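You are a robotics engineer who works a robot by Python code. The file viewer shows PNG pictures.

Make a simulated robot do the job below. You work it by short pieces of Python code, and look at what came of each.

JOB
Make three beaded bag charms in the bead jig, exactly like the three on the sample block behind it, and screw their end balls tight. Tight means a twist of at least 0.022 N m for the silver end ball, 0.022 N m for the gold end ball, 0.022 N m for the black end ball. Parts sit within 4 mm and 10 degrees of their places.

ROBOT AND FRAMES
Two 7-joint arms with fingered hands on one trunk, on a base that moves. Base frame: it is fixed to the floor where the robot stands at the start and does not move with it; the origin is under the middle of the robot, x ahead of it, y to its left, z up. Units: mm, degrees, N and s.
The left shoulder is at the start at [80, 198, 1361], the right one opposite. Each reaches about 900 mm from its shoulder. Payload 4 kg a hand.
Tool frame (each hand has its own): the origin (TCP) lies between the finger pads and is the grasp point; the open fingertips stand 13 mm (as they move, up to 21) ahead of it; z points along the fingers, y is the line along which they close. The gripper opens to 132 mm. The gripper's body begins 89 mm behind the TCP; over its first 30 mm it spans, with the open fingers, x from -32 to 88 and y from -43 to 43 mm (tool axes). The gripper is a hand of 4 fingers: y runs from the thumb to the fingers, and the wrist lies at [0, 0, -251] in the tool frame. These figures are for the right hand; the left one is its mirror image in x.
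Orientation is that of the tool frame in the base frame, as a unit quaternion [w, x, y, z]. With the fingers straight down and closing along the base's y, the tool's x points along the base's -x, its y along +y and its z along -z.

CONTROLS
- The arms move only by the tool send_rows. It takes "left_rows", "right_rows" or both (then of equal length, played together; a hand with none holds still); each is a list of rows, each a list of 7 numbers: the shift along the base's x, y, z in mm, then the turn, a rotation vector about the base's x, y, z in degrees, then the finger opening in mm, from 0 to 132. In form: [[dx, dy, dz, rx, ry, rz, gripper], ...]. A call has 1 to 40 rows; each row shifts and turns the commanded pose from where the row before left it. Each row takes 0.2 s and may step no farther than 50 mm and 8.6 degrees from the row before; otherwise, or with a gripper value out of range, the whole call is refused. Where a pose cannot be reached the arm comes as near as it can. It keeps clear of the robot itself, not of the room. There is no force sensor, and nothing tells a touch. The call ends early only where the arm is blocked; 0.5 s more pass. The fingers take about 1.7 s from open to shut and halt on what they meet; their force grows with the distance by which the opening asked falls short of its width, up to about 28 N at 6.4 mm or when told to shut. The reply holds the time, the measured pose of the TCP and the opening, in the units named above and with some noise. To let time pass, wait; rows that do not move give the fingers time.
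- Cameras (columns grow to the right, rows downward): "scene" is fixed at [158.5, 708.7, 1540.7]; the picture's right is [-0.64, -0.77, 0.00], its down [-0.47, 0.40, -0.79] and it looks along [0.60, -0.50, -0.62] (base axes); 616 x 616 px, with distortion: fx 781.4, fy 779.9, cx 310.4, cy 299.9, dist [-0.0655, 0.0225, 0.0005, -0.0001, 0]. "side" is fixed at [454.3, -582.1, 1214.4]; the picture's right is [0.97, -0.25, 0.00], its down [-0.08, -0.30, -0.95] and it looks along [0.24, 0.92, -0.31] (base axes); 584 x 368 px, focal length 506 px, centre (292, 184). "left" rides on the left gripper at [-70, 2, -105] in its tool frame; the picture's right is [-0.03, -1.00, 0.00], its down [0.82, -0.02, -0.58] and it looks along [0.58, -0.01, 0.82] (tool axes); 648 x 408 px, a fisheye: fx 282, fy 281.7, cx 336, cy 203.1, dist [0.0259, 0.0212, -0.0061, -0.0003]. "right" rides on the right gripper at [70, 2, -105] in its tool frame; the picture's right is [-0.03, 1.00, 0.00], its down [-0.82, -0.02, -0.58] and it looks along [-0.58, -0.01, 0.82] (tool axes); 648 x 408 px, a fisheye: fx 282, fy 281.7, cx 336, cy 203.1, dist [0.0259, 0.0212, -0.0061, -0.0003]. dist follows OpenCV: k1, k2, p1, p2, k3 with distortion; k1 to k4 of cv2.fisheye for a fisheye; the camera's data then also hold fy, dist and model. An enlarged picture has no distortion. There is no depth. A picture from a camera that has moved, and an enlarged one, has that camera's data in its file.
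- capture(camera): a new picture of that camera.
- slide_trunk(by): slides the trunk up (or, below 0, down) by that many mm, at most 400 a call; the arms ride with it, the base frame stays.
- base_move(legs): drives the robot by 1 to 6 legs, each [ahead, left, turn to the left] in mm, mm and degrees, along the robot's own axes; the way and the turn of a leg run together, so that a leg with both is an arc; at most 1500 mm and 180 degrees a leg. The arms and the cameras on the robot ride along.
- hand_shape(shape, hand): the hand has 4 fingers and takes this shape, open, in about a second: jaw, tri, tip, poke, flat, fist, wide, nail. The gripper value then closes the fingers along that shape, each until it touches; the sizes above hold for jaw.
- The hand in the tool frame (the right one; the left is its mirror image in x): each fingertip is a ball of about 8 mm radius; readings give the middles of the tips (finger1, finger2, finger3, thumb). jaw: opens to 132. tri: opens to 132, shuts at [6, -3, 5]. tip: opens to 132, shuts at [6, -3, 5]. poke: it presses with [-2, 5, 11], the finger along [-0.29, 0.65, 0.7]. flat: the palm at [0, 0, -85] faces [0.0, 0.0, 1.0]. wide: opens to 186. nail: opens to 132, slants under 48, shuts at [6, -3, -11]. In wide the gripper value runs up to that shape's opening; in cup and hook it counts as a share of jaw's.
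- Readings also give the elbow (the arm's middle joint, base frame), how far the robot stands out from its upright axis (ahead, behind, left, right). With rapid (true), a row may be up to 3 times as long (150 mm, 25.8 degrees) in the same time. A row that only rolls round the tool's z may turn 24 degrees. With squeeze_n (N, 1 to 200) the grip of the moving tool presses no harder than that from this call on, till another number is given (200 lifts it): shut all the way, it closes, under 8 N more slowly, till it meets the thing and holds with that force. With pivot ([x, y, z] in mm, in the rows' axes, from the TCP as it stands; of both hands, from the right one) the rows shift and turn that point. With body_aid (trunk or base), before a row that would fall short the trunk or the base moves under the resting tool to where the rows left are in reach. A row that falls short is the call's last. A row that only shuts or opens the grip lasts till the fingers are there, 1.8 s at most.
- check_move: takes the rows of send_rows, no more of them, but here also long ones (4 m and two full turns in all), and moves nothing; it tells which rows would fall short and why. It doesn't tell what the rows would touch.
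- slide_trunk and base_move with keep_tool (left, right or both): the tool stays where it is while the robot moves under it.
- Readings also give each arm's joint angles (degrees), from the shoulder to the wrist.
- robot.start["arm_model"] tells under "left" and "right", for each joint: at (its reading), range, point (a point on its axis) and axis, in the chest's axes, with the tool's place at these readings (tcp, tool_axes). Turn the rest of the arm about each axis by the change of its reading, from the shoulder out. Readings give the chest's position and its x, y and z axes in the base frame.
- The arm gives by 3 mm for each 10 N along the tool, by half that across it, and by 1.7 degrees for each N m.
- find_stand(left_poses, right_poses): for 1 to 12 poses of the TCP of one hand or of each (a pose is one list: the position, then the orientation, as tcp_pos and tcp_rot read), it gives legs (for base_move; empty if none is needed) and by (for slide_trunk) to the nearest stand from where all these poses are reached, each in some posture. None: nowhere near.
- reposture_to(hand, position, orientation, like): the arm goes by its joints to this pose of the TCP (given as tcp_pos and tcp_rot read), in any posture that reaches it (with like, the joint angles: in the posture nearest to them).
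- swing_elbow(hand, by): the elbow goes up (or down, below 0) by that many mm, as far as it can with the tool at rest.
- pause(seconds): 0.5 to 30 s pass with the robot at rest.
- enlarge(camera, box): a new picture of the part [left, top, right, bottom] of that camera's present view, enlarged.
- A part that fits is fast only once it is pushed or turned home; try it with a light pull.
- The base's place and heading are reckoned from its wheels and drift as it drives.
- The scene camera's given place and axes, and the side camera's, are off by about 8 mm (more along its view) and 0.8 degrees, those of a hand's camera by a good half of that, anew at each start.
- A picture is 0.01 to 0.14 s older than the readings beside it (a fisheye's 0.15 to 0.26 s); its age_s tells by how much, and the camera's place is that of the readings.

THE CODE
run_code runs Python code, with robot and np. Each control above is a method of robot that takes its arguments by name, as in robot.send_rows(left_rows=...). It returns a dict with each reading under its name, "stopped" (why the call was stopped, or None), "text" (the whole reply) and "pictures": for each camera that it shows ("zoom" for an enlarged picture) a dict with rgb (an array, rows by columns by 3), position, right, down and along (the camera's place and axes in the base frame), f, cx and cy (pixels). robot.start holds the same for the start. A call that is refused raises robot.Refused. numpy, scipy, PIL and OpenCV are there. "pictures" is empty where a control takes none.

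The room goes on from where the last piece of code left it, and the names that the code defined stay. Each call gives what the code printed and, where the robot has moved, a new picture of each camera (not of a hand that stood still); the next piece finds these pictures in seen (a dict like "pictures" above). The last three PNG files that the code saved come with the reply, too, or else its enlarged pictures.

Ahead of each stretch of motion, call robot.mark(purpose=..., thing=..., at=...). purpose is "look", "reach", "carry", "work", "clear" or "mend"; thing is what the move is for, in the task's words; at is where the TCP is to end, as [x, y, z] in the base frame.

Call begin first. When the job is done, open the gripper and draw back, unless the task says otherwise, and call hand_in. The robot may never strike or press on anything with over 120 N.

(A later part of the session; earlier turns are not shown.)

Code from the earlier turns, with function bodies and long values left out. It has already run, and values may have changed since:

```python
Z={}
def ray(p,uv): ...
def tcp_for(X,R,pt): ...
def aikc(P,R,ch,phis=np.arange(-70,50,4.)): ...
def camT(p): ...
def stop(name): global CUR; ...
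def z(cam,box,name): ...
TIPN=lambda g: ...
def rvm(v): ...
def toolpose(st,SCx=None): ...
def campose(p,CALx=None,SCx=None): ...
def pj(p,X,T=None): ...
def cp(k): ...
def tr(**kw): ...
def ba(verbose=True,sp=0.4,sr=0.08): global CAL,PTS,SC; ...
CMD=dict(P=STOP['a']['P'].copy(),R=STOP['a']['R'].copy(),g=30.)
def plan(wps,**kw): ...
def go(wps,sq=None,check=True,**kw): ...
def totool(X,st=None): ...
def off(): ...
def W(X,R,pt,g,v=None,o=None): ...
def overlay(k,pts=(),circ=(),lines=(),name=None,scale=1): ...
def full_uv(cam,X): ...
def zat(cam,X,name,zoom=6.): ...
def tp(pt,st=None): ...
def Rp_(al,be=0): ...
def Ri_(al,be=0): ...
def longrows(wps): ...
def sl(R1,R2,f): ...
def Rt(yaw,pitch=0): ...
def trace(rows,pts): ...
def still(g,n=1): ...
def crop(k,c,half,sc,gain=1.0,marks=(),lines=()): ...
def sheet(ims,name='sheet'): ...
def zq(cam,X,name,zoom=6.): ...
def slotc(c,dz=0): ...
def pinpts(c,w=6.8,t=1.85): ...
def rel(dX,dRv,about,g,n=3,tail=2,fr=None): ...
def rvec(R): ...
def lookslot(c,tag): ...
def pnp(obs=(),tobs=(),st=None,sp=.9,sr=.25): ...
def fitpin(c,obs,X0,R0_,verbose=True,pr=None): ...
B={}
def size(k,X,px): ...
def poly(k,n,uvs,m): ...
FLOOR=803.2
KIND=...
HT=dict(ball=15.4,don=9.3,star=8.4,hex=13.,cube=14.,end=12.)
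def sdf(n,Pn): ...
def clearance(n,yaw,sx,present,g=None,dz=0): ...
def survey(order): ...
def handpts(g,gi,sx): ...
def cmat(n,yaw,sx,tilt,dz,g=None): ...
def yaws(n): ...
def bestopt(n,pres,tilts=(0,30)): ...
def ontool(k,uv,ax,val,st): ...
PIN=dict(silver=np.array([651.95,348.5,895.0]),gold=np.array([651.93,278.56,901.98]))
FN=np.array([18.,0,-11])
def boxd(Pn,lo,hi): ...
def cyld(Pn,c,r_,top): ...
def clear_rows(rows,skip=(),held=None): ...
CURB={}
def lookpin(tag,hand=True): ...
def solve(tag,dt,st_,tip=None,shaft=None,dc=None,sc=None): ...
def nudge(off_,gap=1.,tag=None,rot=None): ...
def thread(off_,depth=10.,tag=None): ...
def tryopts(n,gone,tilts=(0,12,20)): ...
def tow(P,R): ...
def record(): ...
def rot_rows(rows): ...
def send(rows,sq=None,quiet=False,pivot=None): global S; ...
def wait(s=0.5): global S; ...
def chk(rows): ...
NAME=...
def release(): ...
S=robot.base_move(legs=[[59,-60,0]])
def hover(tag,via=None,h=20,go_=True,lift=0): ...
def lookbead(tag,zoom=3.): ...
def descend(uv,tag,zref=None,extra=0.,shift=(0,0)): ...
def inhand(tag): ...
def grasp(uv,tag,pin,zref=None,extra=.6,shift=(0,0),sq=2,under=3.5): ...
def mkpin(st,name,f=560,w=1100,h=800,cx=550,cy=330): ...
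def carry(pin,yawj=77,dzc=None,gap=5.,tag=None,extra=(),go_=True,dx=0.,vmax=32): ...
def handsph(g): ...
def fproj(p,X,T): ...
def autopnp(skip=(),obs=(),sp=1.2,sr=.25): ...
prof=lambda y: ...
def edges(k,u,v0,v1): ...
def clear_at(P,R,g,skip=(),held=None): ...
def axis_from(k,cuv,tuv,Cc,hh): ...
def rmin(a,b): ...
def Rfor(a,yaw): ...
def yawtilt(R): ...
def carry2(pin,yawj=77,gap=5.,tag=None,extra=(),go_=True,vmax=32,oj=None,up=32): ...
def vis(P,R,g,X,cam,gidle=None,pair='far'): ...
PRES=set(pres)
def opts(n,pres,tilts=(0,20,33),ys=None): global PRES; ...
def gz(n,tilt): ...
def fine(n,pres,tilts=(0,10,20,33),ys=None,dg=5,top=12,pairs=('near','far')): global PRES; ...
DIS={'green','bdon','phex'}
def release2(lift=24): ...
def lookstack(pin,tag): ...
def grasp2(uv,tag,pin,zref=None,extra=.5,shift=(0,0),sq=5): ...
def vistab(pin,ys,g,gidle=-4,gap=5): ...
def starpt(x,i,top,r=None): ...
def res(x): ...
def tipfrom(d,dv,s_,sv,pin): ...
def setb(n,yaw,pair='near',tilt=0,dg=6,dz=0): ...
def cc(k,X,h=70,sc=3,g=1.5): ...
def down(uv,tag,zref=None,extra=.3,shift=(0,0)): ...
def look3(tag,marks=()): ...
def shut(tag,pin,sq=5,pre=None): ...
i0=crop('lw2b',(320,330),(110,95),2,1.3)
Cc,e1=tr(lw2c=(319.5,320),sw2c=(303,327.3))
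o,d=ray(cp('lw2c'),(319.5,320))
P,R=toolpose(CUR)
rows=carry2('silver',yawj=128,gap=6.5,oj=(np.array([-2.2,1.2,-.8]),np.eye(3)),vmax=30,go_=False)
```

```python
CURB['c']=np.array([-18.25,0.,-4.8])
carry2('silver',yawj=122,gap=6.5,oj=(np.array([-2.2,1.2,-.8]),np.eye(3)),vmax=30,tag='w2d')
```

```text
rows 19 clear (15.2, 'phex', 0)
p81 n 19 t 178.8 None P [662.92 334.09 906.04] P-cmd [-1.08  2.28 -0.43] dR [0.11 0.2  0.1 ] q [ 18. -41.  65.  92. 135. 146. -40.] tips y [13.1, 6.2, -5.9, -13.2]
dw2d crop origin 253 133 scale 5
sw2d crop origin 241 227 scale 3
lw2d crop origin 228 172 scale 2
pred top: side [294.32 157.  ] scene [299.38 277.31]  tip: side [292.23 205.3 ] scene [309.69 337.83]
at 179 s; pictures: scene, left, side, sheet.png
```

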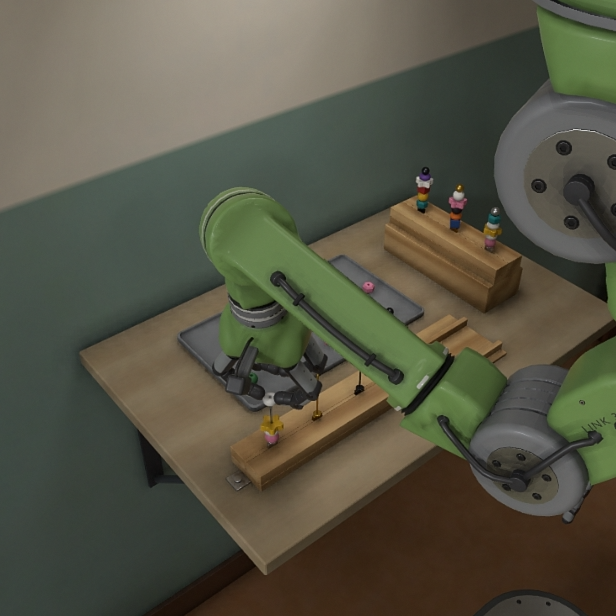

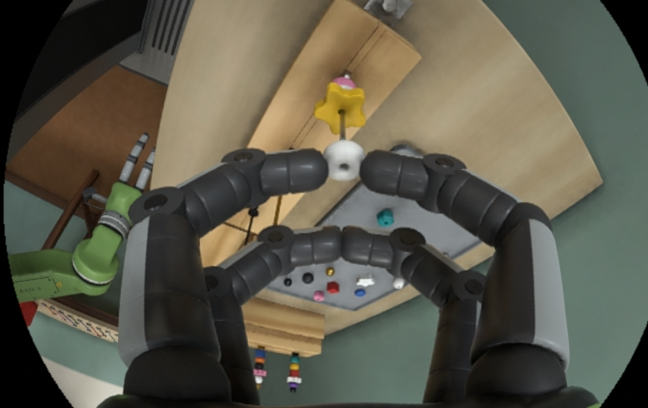

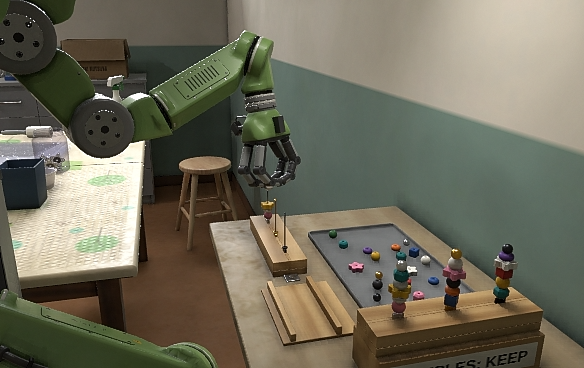

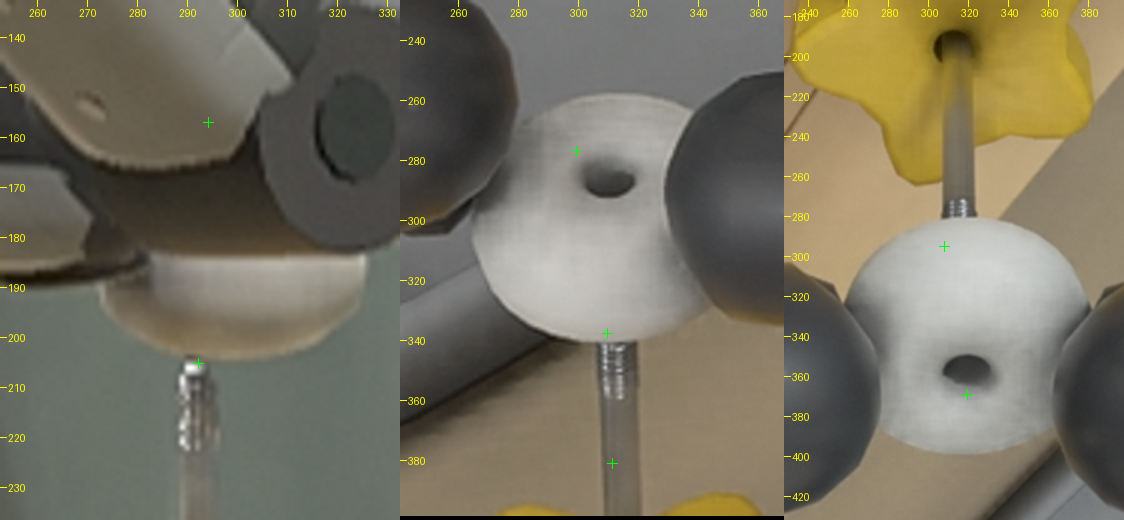

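```python
def solvec(tag,dc,sc,tipd=None,shaft=None):
    b=CURB;h=HT[KIND[b['n']]];d,s='d'+tag,'s'+tag;pin=b['pin']
    if tipd is not None: PIN[pin]=tipfrom(d,tipd,s,shaft,pin)
    C,e=tr(**{d:dc,s:sc});b['bot']=C-[0,0,h/2];print('tip',PIN[pin],'centre',C,e,'bot-tip',b['bot']-PIN[pin],'in tool',totool(C));return b['bot']-PIN[pin]
o=solvec('w2d',(299,186.5),(312,299.2),(292.2,212),(313.7,380))
print('hand cam: centre',pj(Z['lw2d'],CURB['bot']+[0,0,4.65]),'seen (318.5,340)','shaft',pj(Z['lw2d'],PIN['silver']-[0,0,5.5]),'seen (315.5,271)')
```

```text
tip [651.65 348.48 895.08] centre [653.76 346.63 902.29] [0.2, 0.2] bot-tip [ 2.11 -1.85  2.56] in tool [-15.94   1.09   0.21]
hand cam: centre [309.97 344.25] seen (318.5,340) shaft [305.01 274.77] seen (315.5,271)
at 179 s; pictures: none, as the robot has not moved
```

```python
send([[-2.0,1.9,-.8,0,0,0,0],[0,0,-.6,0,0,0,0]]+still(0,2));CURB['c']=np.array([-17.9,0,-3.3])
lookpin('w2e')
```

```text
p82 n 4 t 179.7 None P [660.64 334.7  905.14] P-cmd [-1.36  0.99  0.06] dR [-0.05  0.22  0.16] q [ 19. -41.  64.  92. 135. 146. -40.] tips y [13.1, 6.2, -5.9, -13.2]
dw2e crop origin 250 137 scale 5
sw2e crop origin 242 233 scale 3
lw2e crop origin 232 183 scale 2
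pred top: side [288.58 164.19] scene [302.91 291.79]  tip: side [292.12 205.83] scene [309.47 337.  ]
at 180 s; pictures: scene, side, sheet.png
```

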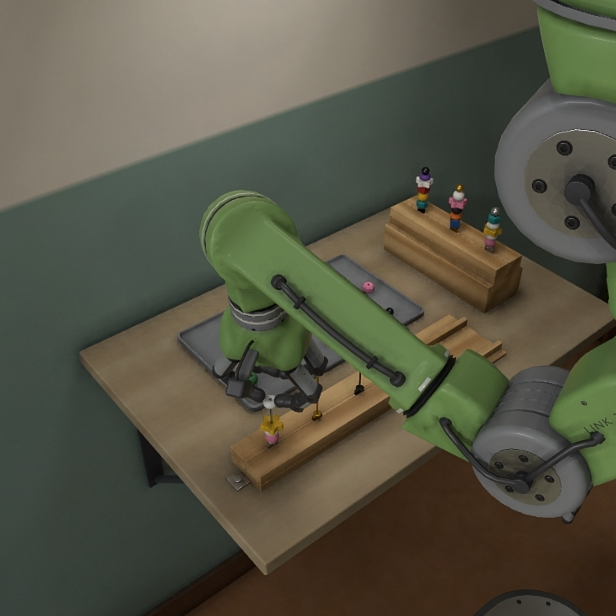

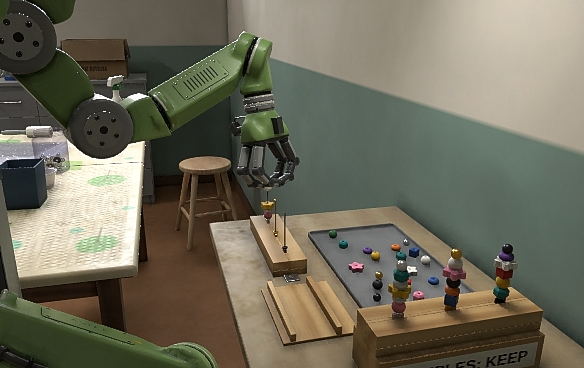

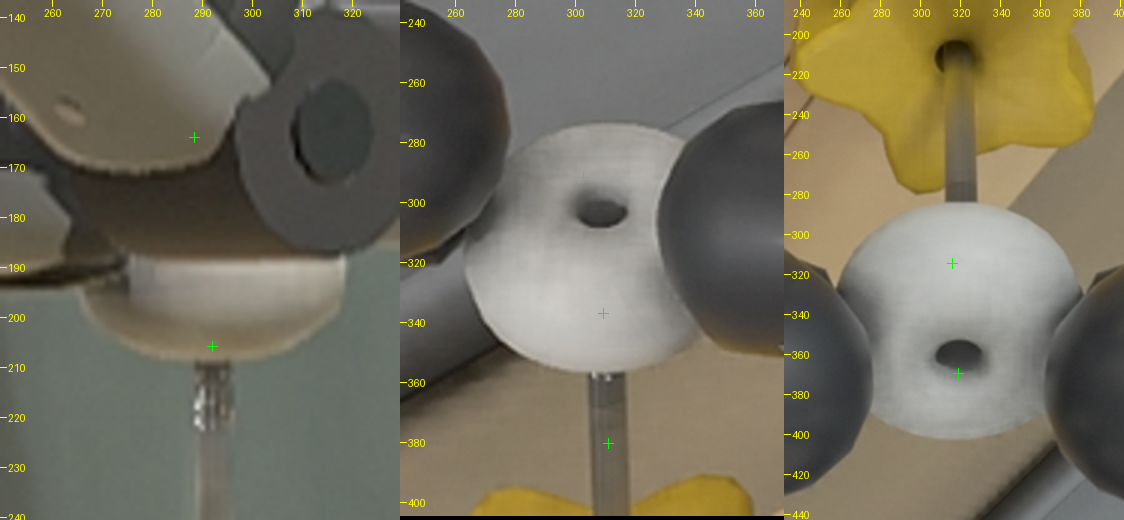

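```python
o=solvec('w2e',(291.8,191),(310.3,315),(292.2,215),(311,380))
thread(o*[.8,.8,1],depth=12,tag='w2f')
```

```text
tip [651.63 348.44 895.08] centre [651.65 347.97 900.51] [0.2, 0.2] bot-tip [ 0.02 -0.47  0.78] in tool [-16.65   0.53   0.92]
p83 n 7 t 181.3 None P [658.8  335.06 891.8 ] P-cmd [-3.18  0.96 -0.5 ] dR [0.12 0.16 0.11] q [ 19. -40.  61.  93. 137. 143. -38.] tips y [13.1, 6.2, -5.9, -12.8]
dw2f crop origin 248 156 scale 5
sw2f crop origin 246 261 scale 3
lw2f crop origin 237 216 scale 2
pred top: side [283.35 202.82] scene [309.04 347.08]  tip: side [292.08 205.88] scene [309.71 336.97]
at 181 s; pictures: scene, left, side, sheet.png
```

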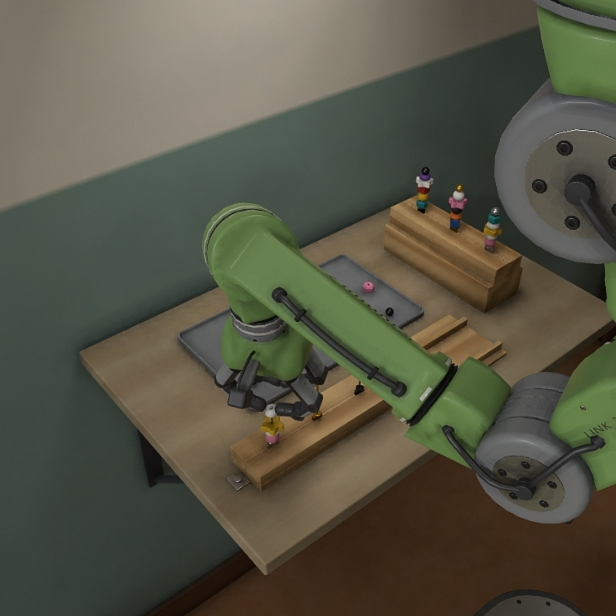

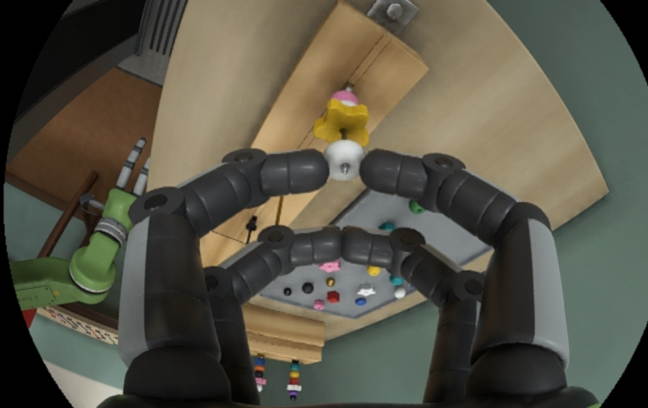

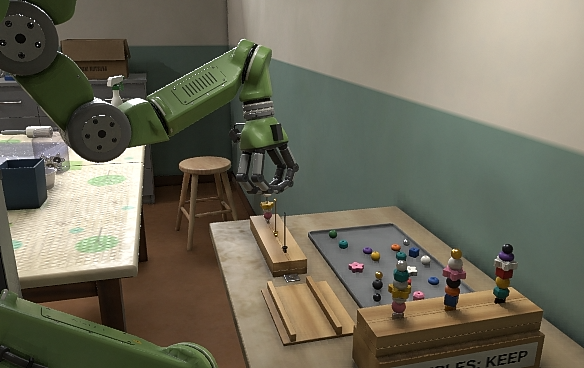

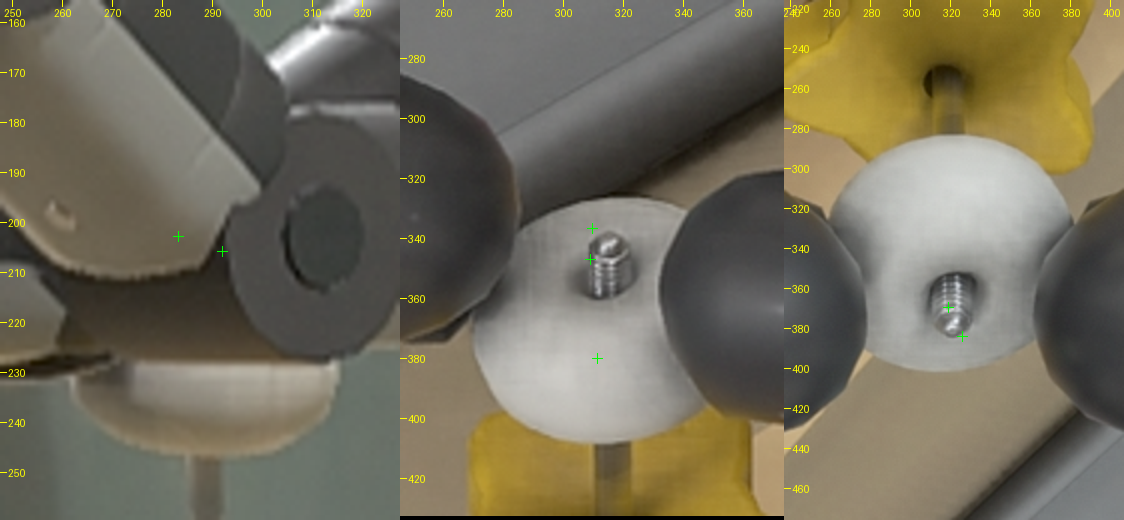

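```python
release2(lift=22)
sheet(lookstack('silver','w2g'),'stack')
setb('teal1',29,'far',33,dg=6,dz=-1.)
b=CURB;P=tcp_for(b['X'],b['R'],b['pt']);print(b['X'],[clear_at(P,b['R'],g,skip=('teal1',)) for g in(b['g'],15,-4)])
rows=hover('t1',h=16,go_=False);print(chk(rows))
```

```text
p84 n 5 t 183.5 None P [659.67 334.82 912.87] P-cmd [-2.31  0.73 -1.43] dR [0.1  0.03 0.06] q [ 19. -42.  66.  92. 134. 148. -42.] tips y [20.0, 20.6, -20.0, -20.7]
dsw2g crop origin 233 59 scale 2
ssw2g crop origin 239 183 scale 2
[859.01 171.63 813.2 ] [(np.float64(4.240885346653612), 'wball'), (np.float64(5.308436412307363), 'wball'), (np.float64(7.607005260540973), 'bcube')]
rows 18 clear (9.1, 'teal1', 15)
True
at 184 s; pictures: scene, left, side, stack.png
```

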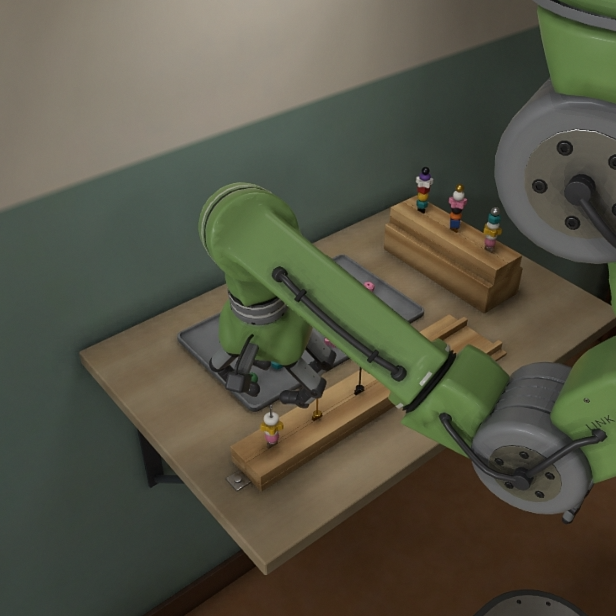

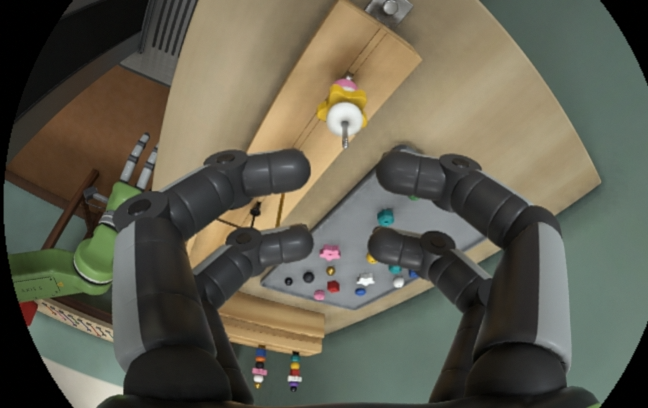

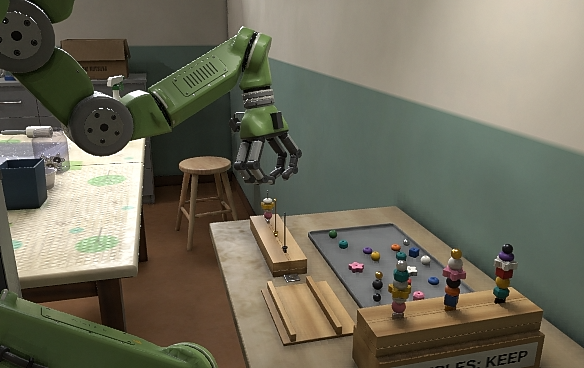

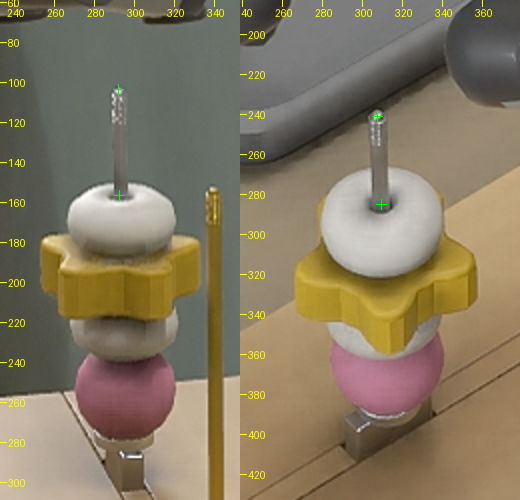

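```python
setb('teal1',29,'far',33,dg=6,dz=-1.5)
hover('t1',h=16);autopnp()
print(tp(FN),B['teal1'])
```

```text
rows 18 clear (8.7, 'teal1', 15)
p85 n 18 t 187.9 None P [875.74 182.17 828.67] P-cmd [-2.61  1.02 -1.11] dR [0.1  0.26 0.08] q [-25.  -5.  46.  56. 127.  91. -62.] tips y [20.0, 20.6, -20.0, -20.7]
lt1 crop origin 194 210 scale 3
predicted top hole [319.17 305.49]
pnp ['teal1', 'yball'] corr [ 0.98 -1.04 -0.62 -0.01 -0.11  0.1 ] res [-0.9  0.4  2.8 -0.6] P-cmd [-1.63 -0.02 -1.73]
[858.31 170.85 827.51] [859.01 171.63 816.4 ]
at 188 s; pictures: scene, left, side, sheet.png
```

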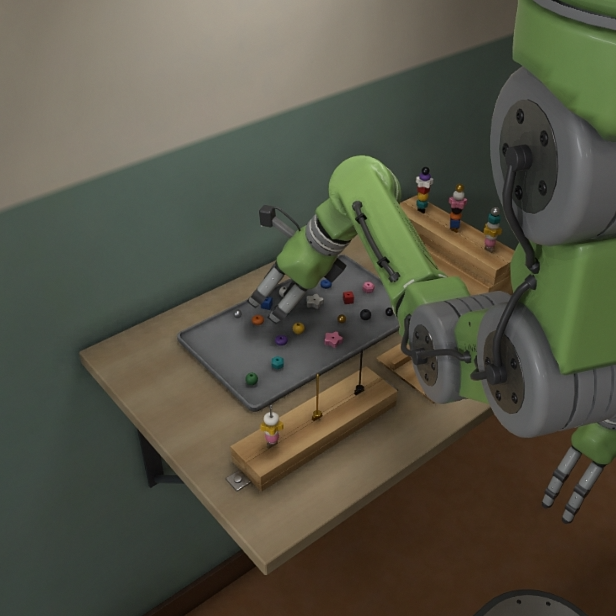

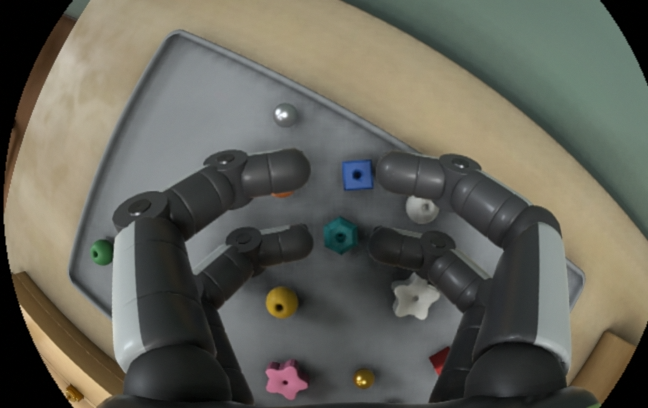

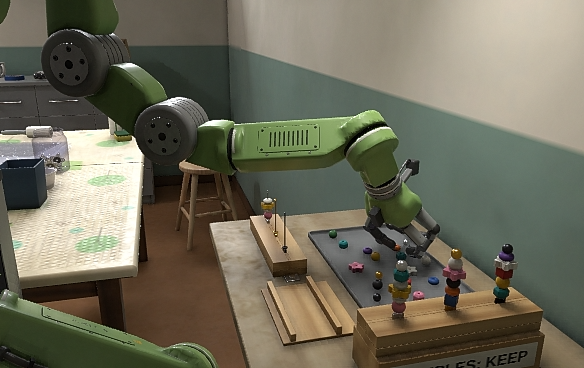

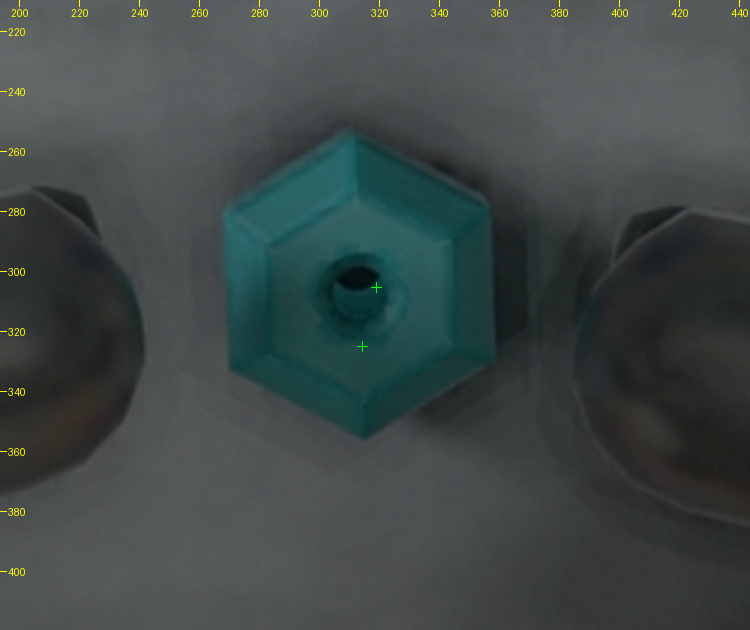

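```python
down((314,308.5),'t1',zref=FLOOR+13,extra=.2)
```

```text
seen at [859.17 171.15 816.2 ] shift [ 0.16 -0.47]
move [  0.86   0.31 -15.01]
p86 n 6 t 189.2 None P [876.41 182.68 814.17] P-cmd [-2.81  1.22 -0.6 ] dR [ 0.2   0.21 -0.03] q [-25.  -4.  43.  54. 128.  88. -60.] tips y [20.0, 20.4, -20.0, -20.7]
pnp ['yball', 'green'] corr [ 1.83 -1.15 -0.8  -0.11 -0.16  0.13] res [-0.  -0.3  0.4  0.2] P-cmd [-0.98  0.07 -1.4 ]
pinch at [859.82 171.27 812.79] want [859.01 171.63 812.7 ]
lt1a crop origin 211 204 scale 2
st1a crop origin 218 212 scale 2
dt1a crop origin 222 122 scale 3
at 189 s; pictures: scene, left, side, sheet.png
```

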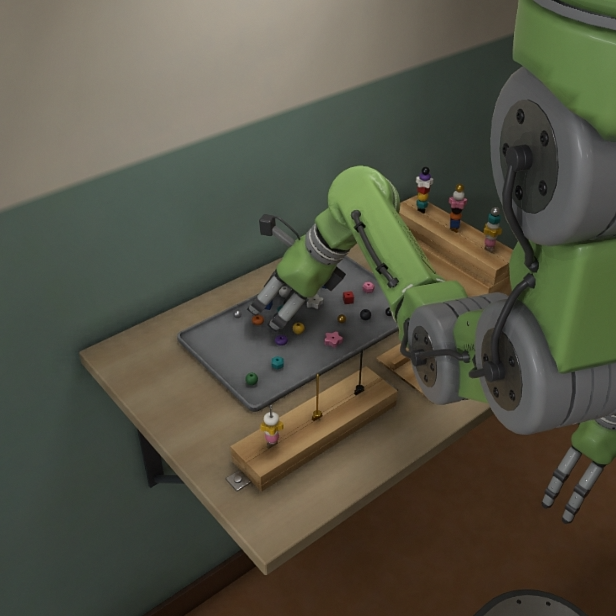

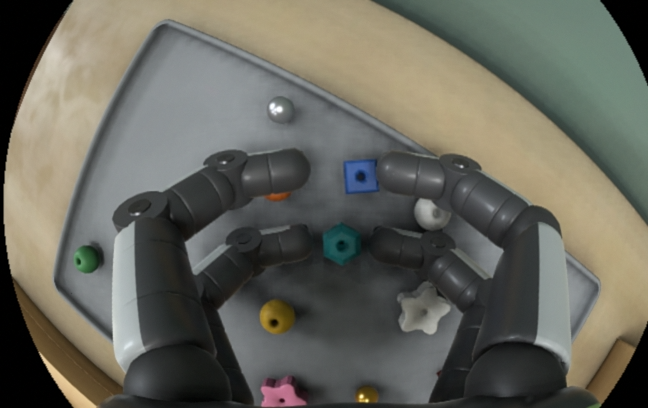

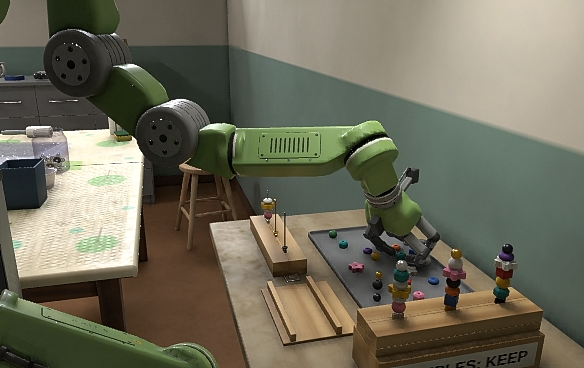

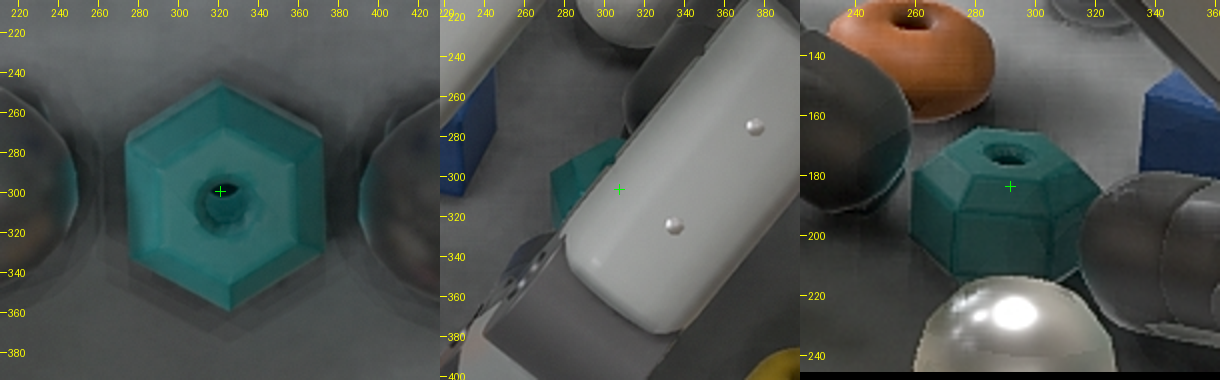

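```python
shut('t1','silver')
```

```text
p88 n 6 t 192.4 None P [875.59 182.   825.37] P-cmd [-3.63  0.55 -1.4 ] dR [0.14 0.27 0.04] q [-25.  -5.  45.  55. 127.  90. -62.] tips y [4.7, 14.1, -13.7, -7.4]
lt1b crop origin 211 204 scale 2
st1b crop origin 219 213 scale 2
dt1b crop origin 222 121 scale 3
[[-17.9, 4.7, -11.3], [17.7, 14.1, -12.1], [18.4, -13.7, -12.8], [-17.8, -7.4, -11.4]]
at 192 s; pictures: scene, left, side, sheet.png
```

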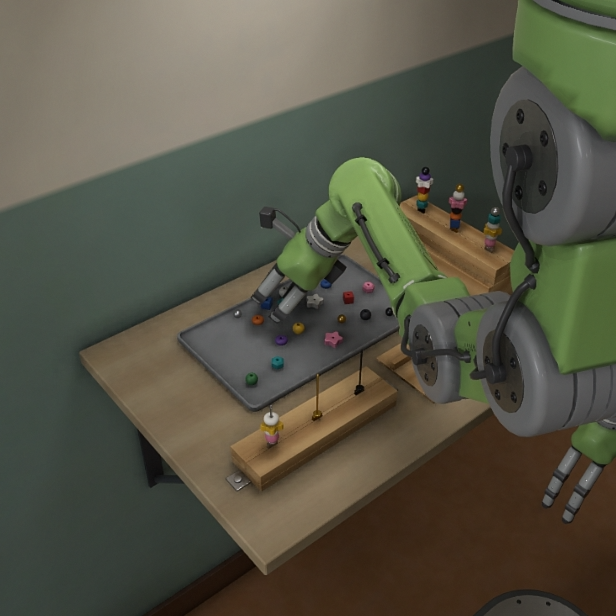

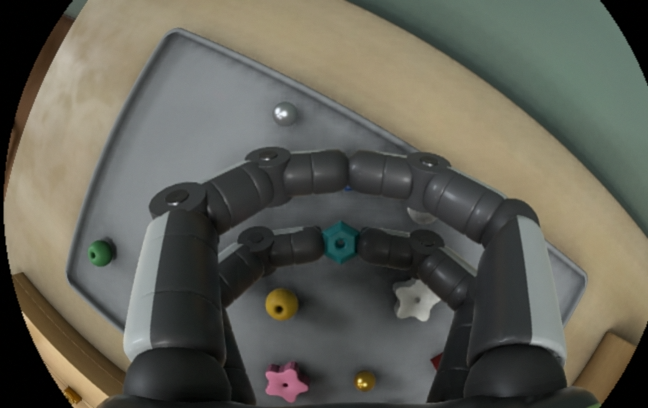

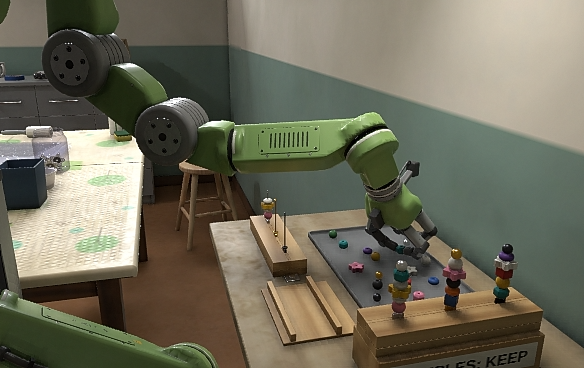

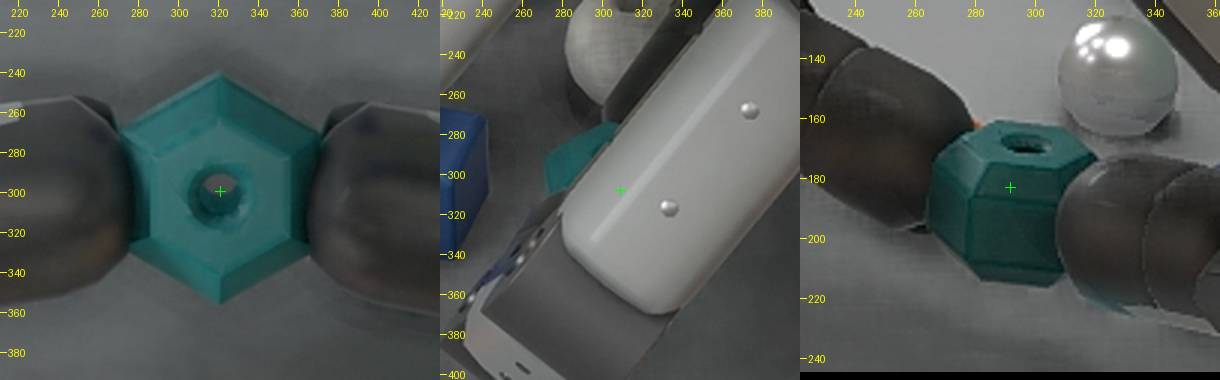

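```python
autopnp(skip=('teal1',))
Cc,e1=tr(lt1b=(320.5,297.5),dt1b=(294.5,188.5));Tt,e2=tr(lt1b=(320.5,302.3),dt1b=(296.5,168.5));P,R=toolpose(CUR)
a=(Tt-Cc)/np.linalg.norm(Tt-Cc);print(totool(Cc),e1,e2,np.linalg.norm(Tt-Cc),'axis world',a,'tool',R.T@a,CURB['a'])
C_,a_=axis_from('lt1b',(320.5,297.5),(320.5,302.3),Cc,6.5);print(R.T@a_)
CURB['c']=totool(Cc);CURB['a']=R.T@(a+a_)/np.linalg.norm(a+a_)
rows=carry2('silver',yawj=100,gap=5,oj=(np.array([-3.2,1.0,-1.4]),np.eye(3)),vmax=34,go_=False);print(chk(rows))
```

```text
pnp ['yball', 'green'] corr [ 1.32 -1.22 -0.21 -0.05 -0.07  0.03] res [ 0.1 -0.1  0.2 -0. ] P-cmd [-2.31 -0.68 -1.61]
[ 18.8    0.42 -10.  ] [0.4, 0.4] [0.4, 0.4] 6.450460989330799 axis world [0.05 0.05 1.  ] tool [-0.6   0.02 -0.8 ] [-0.54  0.   -0.84]
[-0.6   0.03 -0.8 ]
rows 16 clear (15.4, 'bcube', 0)
True
at 192 s; pictures: scene, side
```

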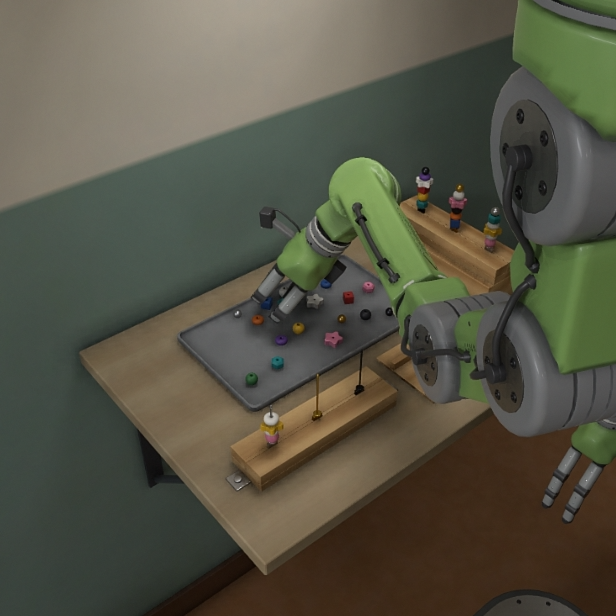

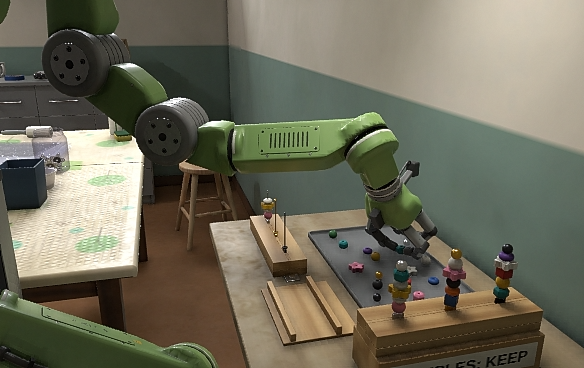

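```python
carry2('silver',yawj=104,gap=4,oj=(np.array([-3.2,-.2,-1.7]),np.eye(3)),vmax=34,tag='t1c')
```

```text
rows 16 clear (15.5, 'bcube', 0)
p89 n 16 t 195.8 None P [648.56 369.25 909.74] P-cmd [-1.66  0.06 -0.72] dR [-0.19 -0.06  0.05] q [-12. -42.  82.  61.  80. 153. -51.] tips y [4.7, 14.1, -13.7, -7.4]
dt1c crop origin 254 134 scale 5
st1c crop origin 242 224 scale 3
lt1c crop origin 232 164 scale 2
pred top: side [296.   152.85] scene [301.11 266.37]  tip: side [292.08 205.88] scene [309.71 336.97]
at 196 s; pictures: scene, left, side, sheet.png
```

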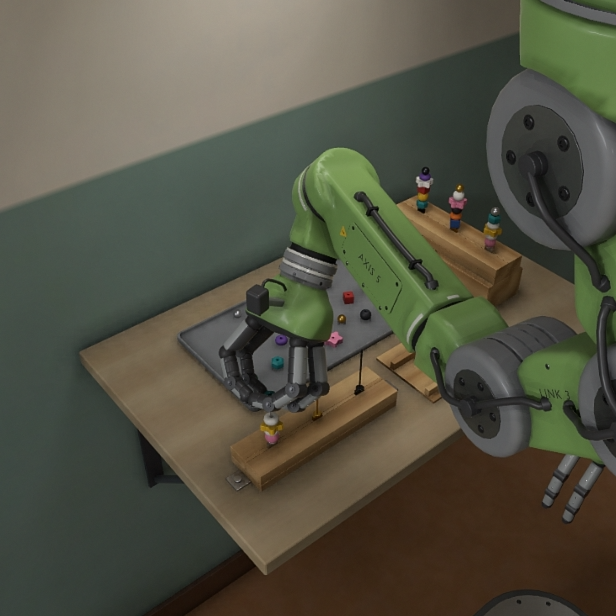

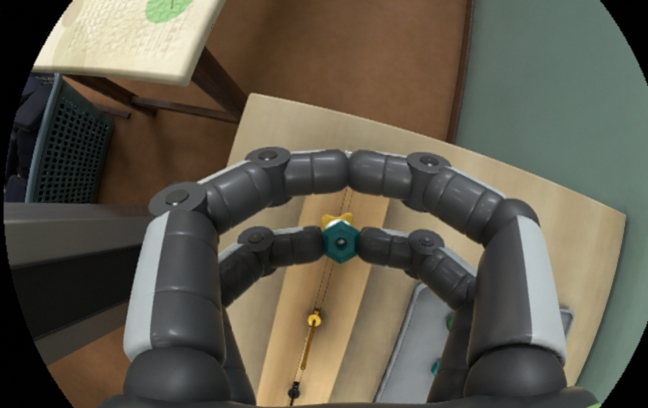

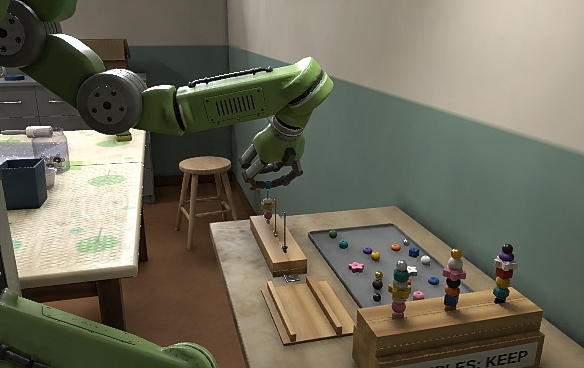

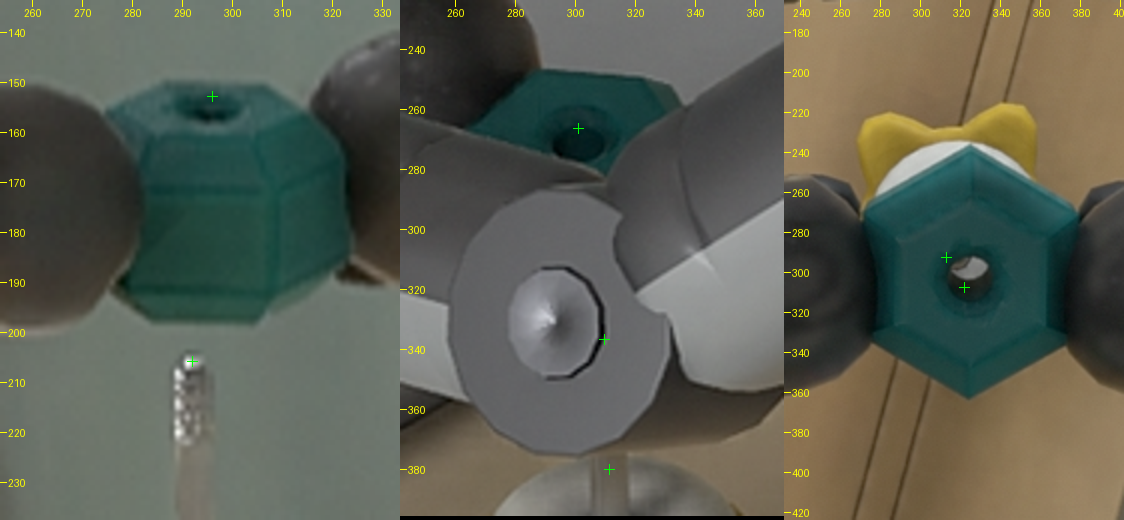

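```python
o=solve('t1c',(295.7,155),(301,269),(292,205.5),(311.8,380))
zq('left',tp(CURB['c']),'lt1z',6);sheet([crop('lt1z',pj(Z['lt1z'],tp(CURB['c'])),(60,60),6,1.7,marks=[PIN['silver'],CURB['bot']])]);print(Z['lt1z']['f'])
```

```text
tip [651.56 348.29 895.19] bottom-tip [1.57 0.46 4.24] tilt deg [0. 0.] err [0.1, 0.1]
lt1z crop origin 264 255 scale 6
1615.1
at 196 s; pictures: sheet.png
```

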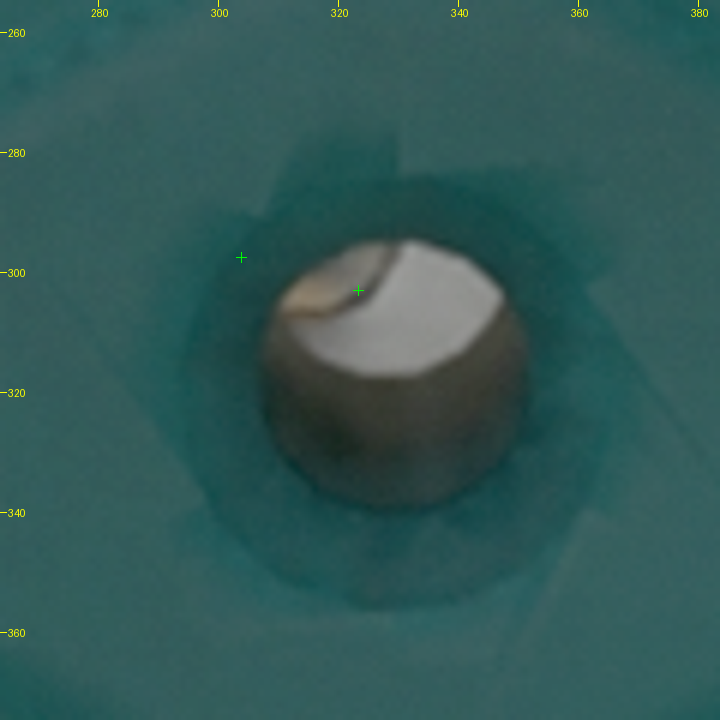

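```python
def thread(off_,depth=12.,tag=None):
    g=CMD['g'];gap=max(off_[2],0);rest=depth+min(gap,1.)
    rows=[[-off_[0],-off_[1],-max(gap-1,0)*.45,0,0,0,g],[0,0,-max(gap-1,0)*.55-rest*.02,0,0,0,g]]+[[0,0,-rest*f,0,0,0,g] for f in(.12,.2,.26,.24,.16)]+still(g,2)
    send(rows);lookpin(tag)
thread(np.array([1.25,.6,4.2]),depth=13.5,tag='t1d')
```

```text
p90 n 9 t 197.7 None P [647.58 368.59 891.65] P-cmd [-1.4  -0.   -1.11] dR [-0.11  0.01 -0.  ] q [-12. -40.  76.  63.  83. 150. -48.] tips y [4.7, 14.1, -13.7, -7.4]
dt1d crop origin 253 161 scale 5
st1d crop origin 246 258 scale 3
lt1d crop origin 235 170 scale 2
pred top: side [293.98 206.35] scene [309.69 334.62]  tip: side [291.96 205.73] scene [310.56 336.42]
at 198 s; pictures: scene, left, side, sheet.png
```

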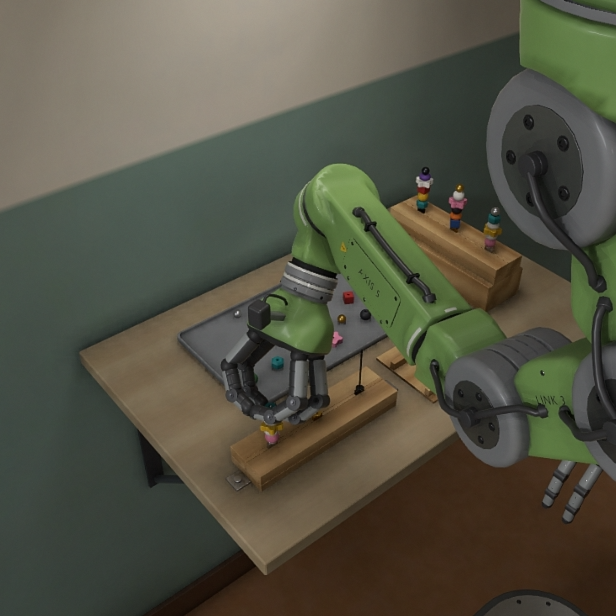

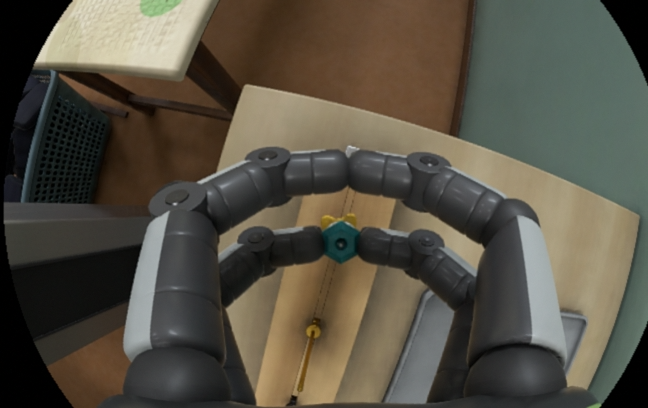

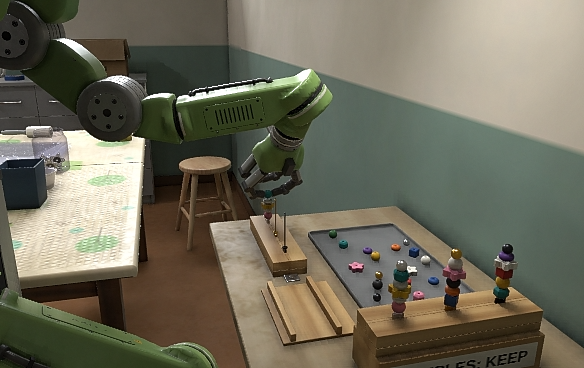

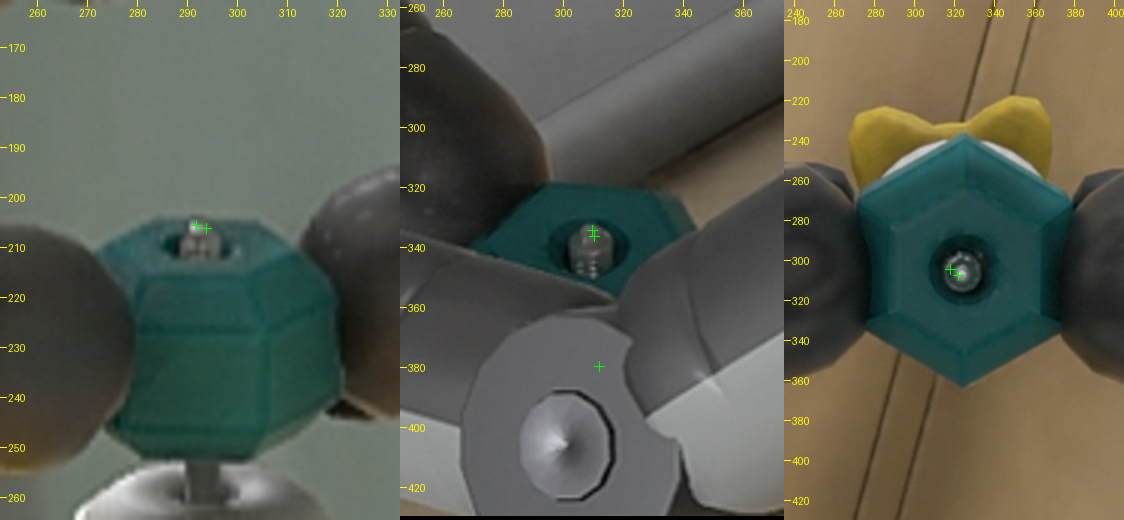

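```python
release2(lift=22)
sheet(lookstack('silver','t1e'),'stack')
for t in (0,6): print('silver',t,*fine('silver',PRES,tilts=(t,),dg=6))
print('silver w/o orange',*fine('silver',PRES-{'bcube','orange'},tilts=(0,),dg=6))
print('gold',*fine('gold',PRES-{'bcube','orange','kball','pstar','wball'},tilts=(0,),dg=6))
print('black',*fine('black',DIS|{'black'},tilts=(0,),dg=6))
print(S["left joints allow a turn about the tool's z of"],S['left_elbow'])
```

```text
p91 n 5 t 199.7 None P [647.09 369.13 912.64] P-cmd [-1.88  0.54 -2.12] dR [-0.16 -0.09  0.02] q [-12. -42.  82.  61.  80. 154. -52.] tips y [18.7, 18.8, -19.8, -18.7]
dst1e crop origin 233 59 scale 2
sst1e crop origin 240 183 scale 2
silver 0 195/0n:-0.6wall(m17) 190/0n:-1.2bcube(m17) 200/0n:-1.2rim(m20) 205/0n:-2.6rim(m20) 155/0n:-3.4bcube(m17) 155/0f:-3.4bcube(m23) 180/0n:-3.4bcube(m17) 185/0n:-3.4bcube(m17) -25/0n:-3.4bcube(m23) 150/0n:-3.7rim(m18) 150/0f:-3.7rim(m23) 210/0n:-3.7rim(m20)
silver 6 195/-6n:0.8rim(m21) 200/-6n:-0.8rim(m22) 190/-6n:-1.7bcube(m20) 205/-6n:-2.2rim(m22) 155/-6n:-2.4bcube(m17) 160/-6n:-3.2bcube(m17) 150/-6n:-3.3rim(m16) 210/-6n:-3.3rim(m23) 150/6f:-3.5rim(m26) -30/-6n:-3.5rim(m22) 205/6f:-3.6bcube(m21) 25/-6n:-3.6bcube(m21)
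silver w/o orange 180/0f:5.4rim(m23) 175/0f:3.7rim(m23) 185/0f:3.7rim(m23) 170/0f:2.1rim(m23) 190/0f:2.1rim(m23) 10/0n:2.0wall(m23) -10/0n:1.3wall(m23) 5/0n:1.2wall(m23) -5/0n:0.9wall(m23) 0/0n:0.8wall(m23) 15/0n:0.4rim(m23) 165/0f:0.4rim(m23)
gold 175/0f:14.1rim(m30) -5/0n:14.1rim(m30) 170/0f:11.5rim(m30) -10/0n:11.5rim(m30) 0/0n:10.9red(m30) 180/0f:10.9red(m30) 165/0f:9.2rim(m30) -15/0n:9.2rim(m30) 160/0f:7.3rim(m30) -20/0n:7.3rim(m30) 5/0n:7.3red(m30) 185/0f:7.3red(m30)
black 10/0f:3.8rim(m26) 190/0n:3.8rim(m26) 185/0n:3.7rim(m26) 5/0f:3.7rim(m26) 0/0f:3.6rim(m26) 180/0n:3.6rim(m26) 15/0f:2.7phex(m26) 195/0n:2.7phex(m26) 175/0n:2.3rim(m26) -5/0f:2.3rim(m26) 45/0f:2.0phex(m26) 225/0n:2.0phex(m26)
[130.0, -230.0] [388.7, 287.6, 1092.3]
at 200 s; pictures: scene, left, side, stack.png
```

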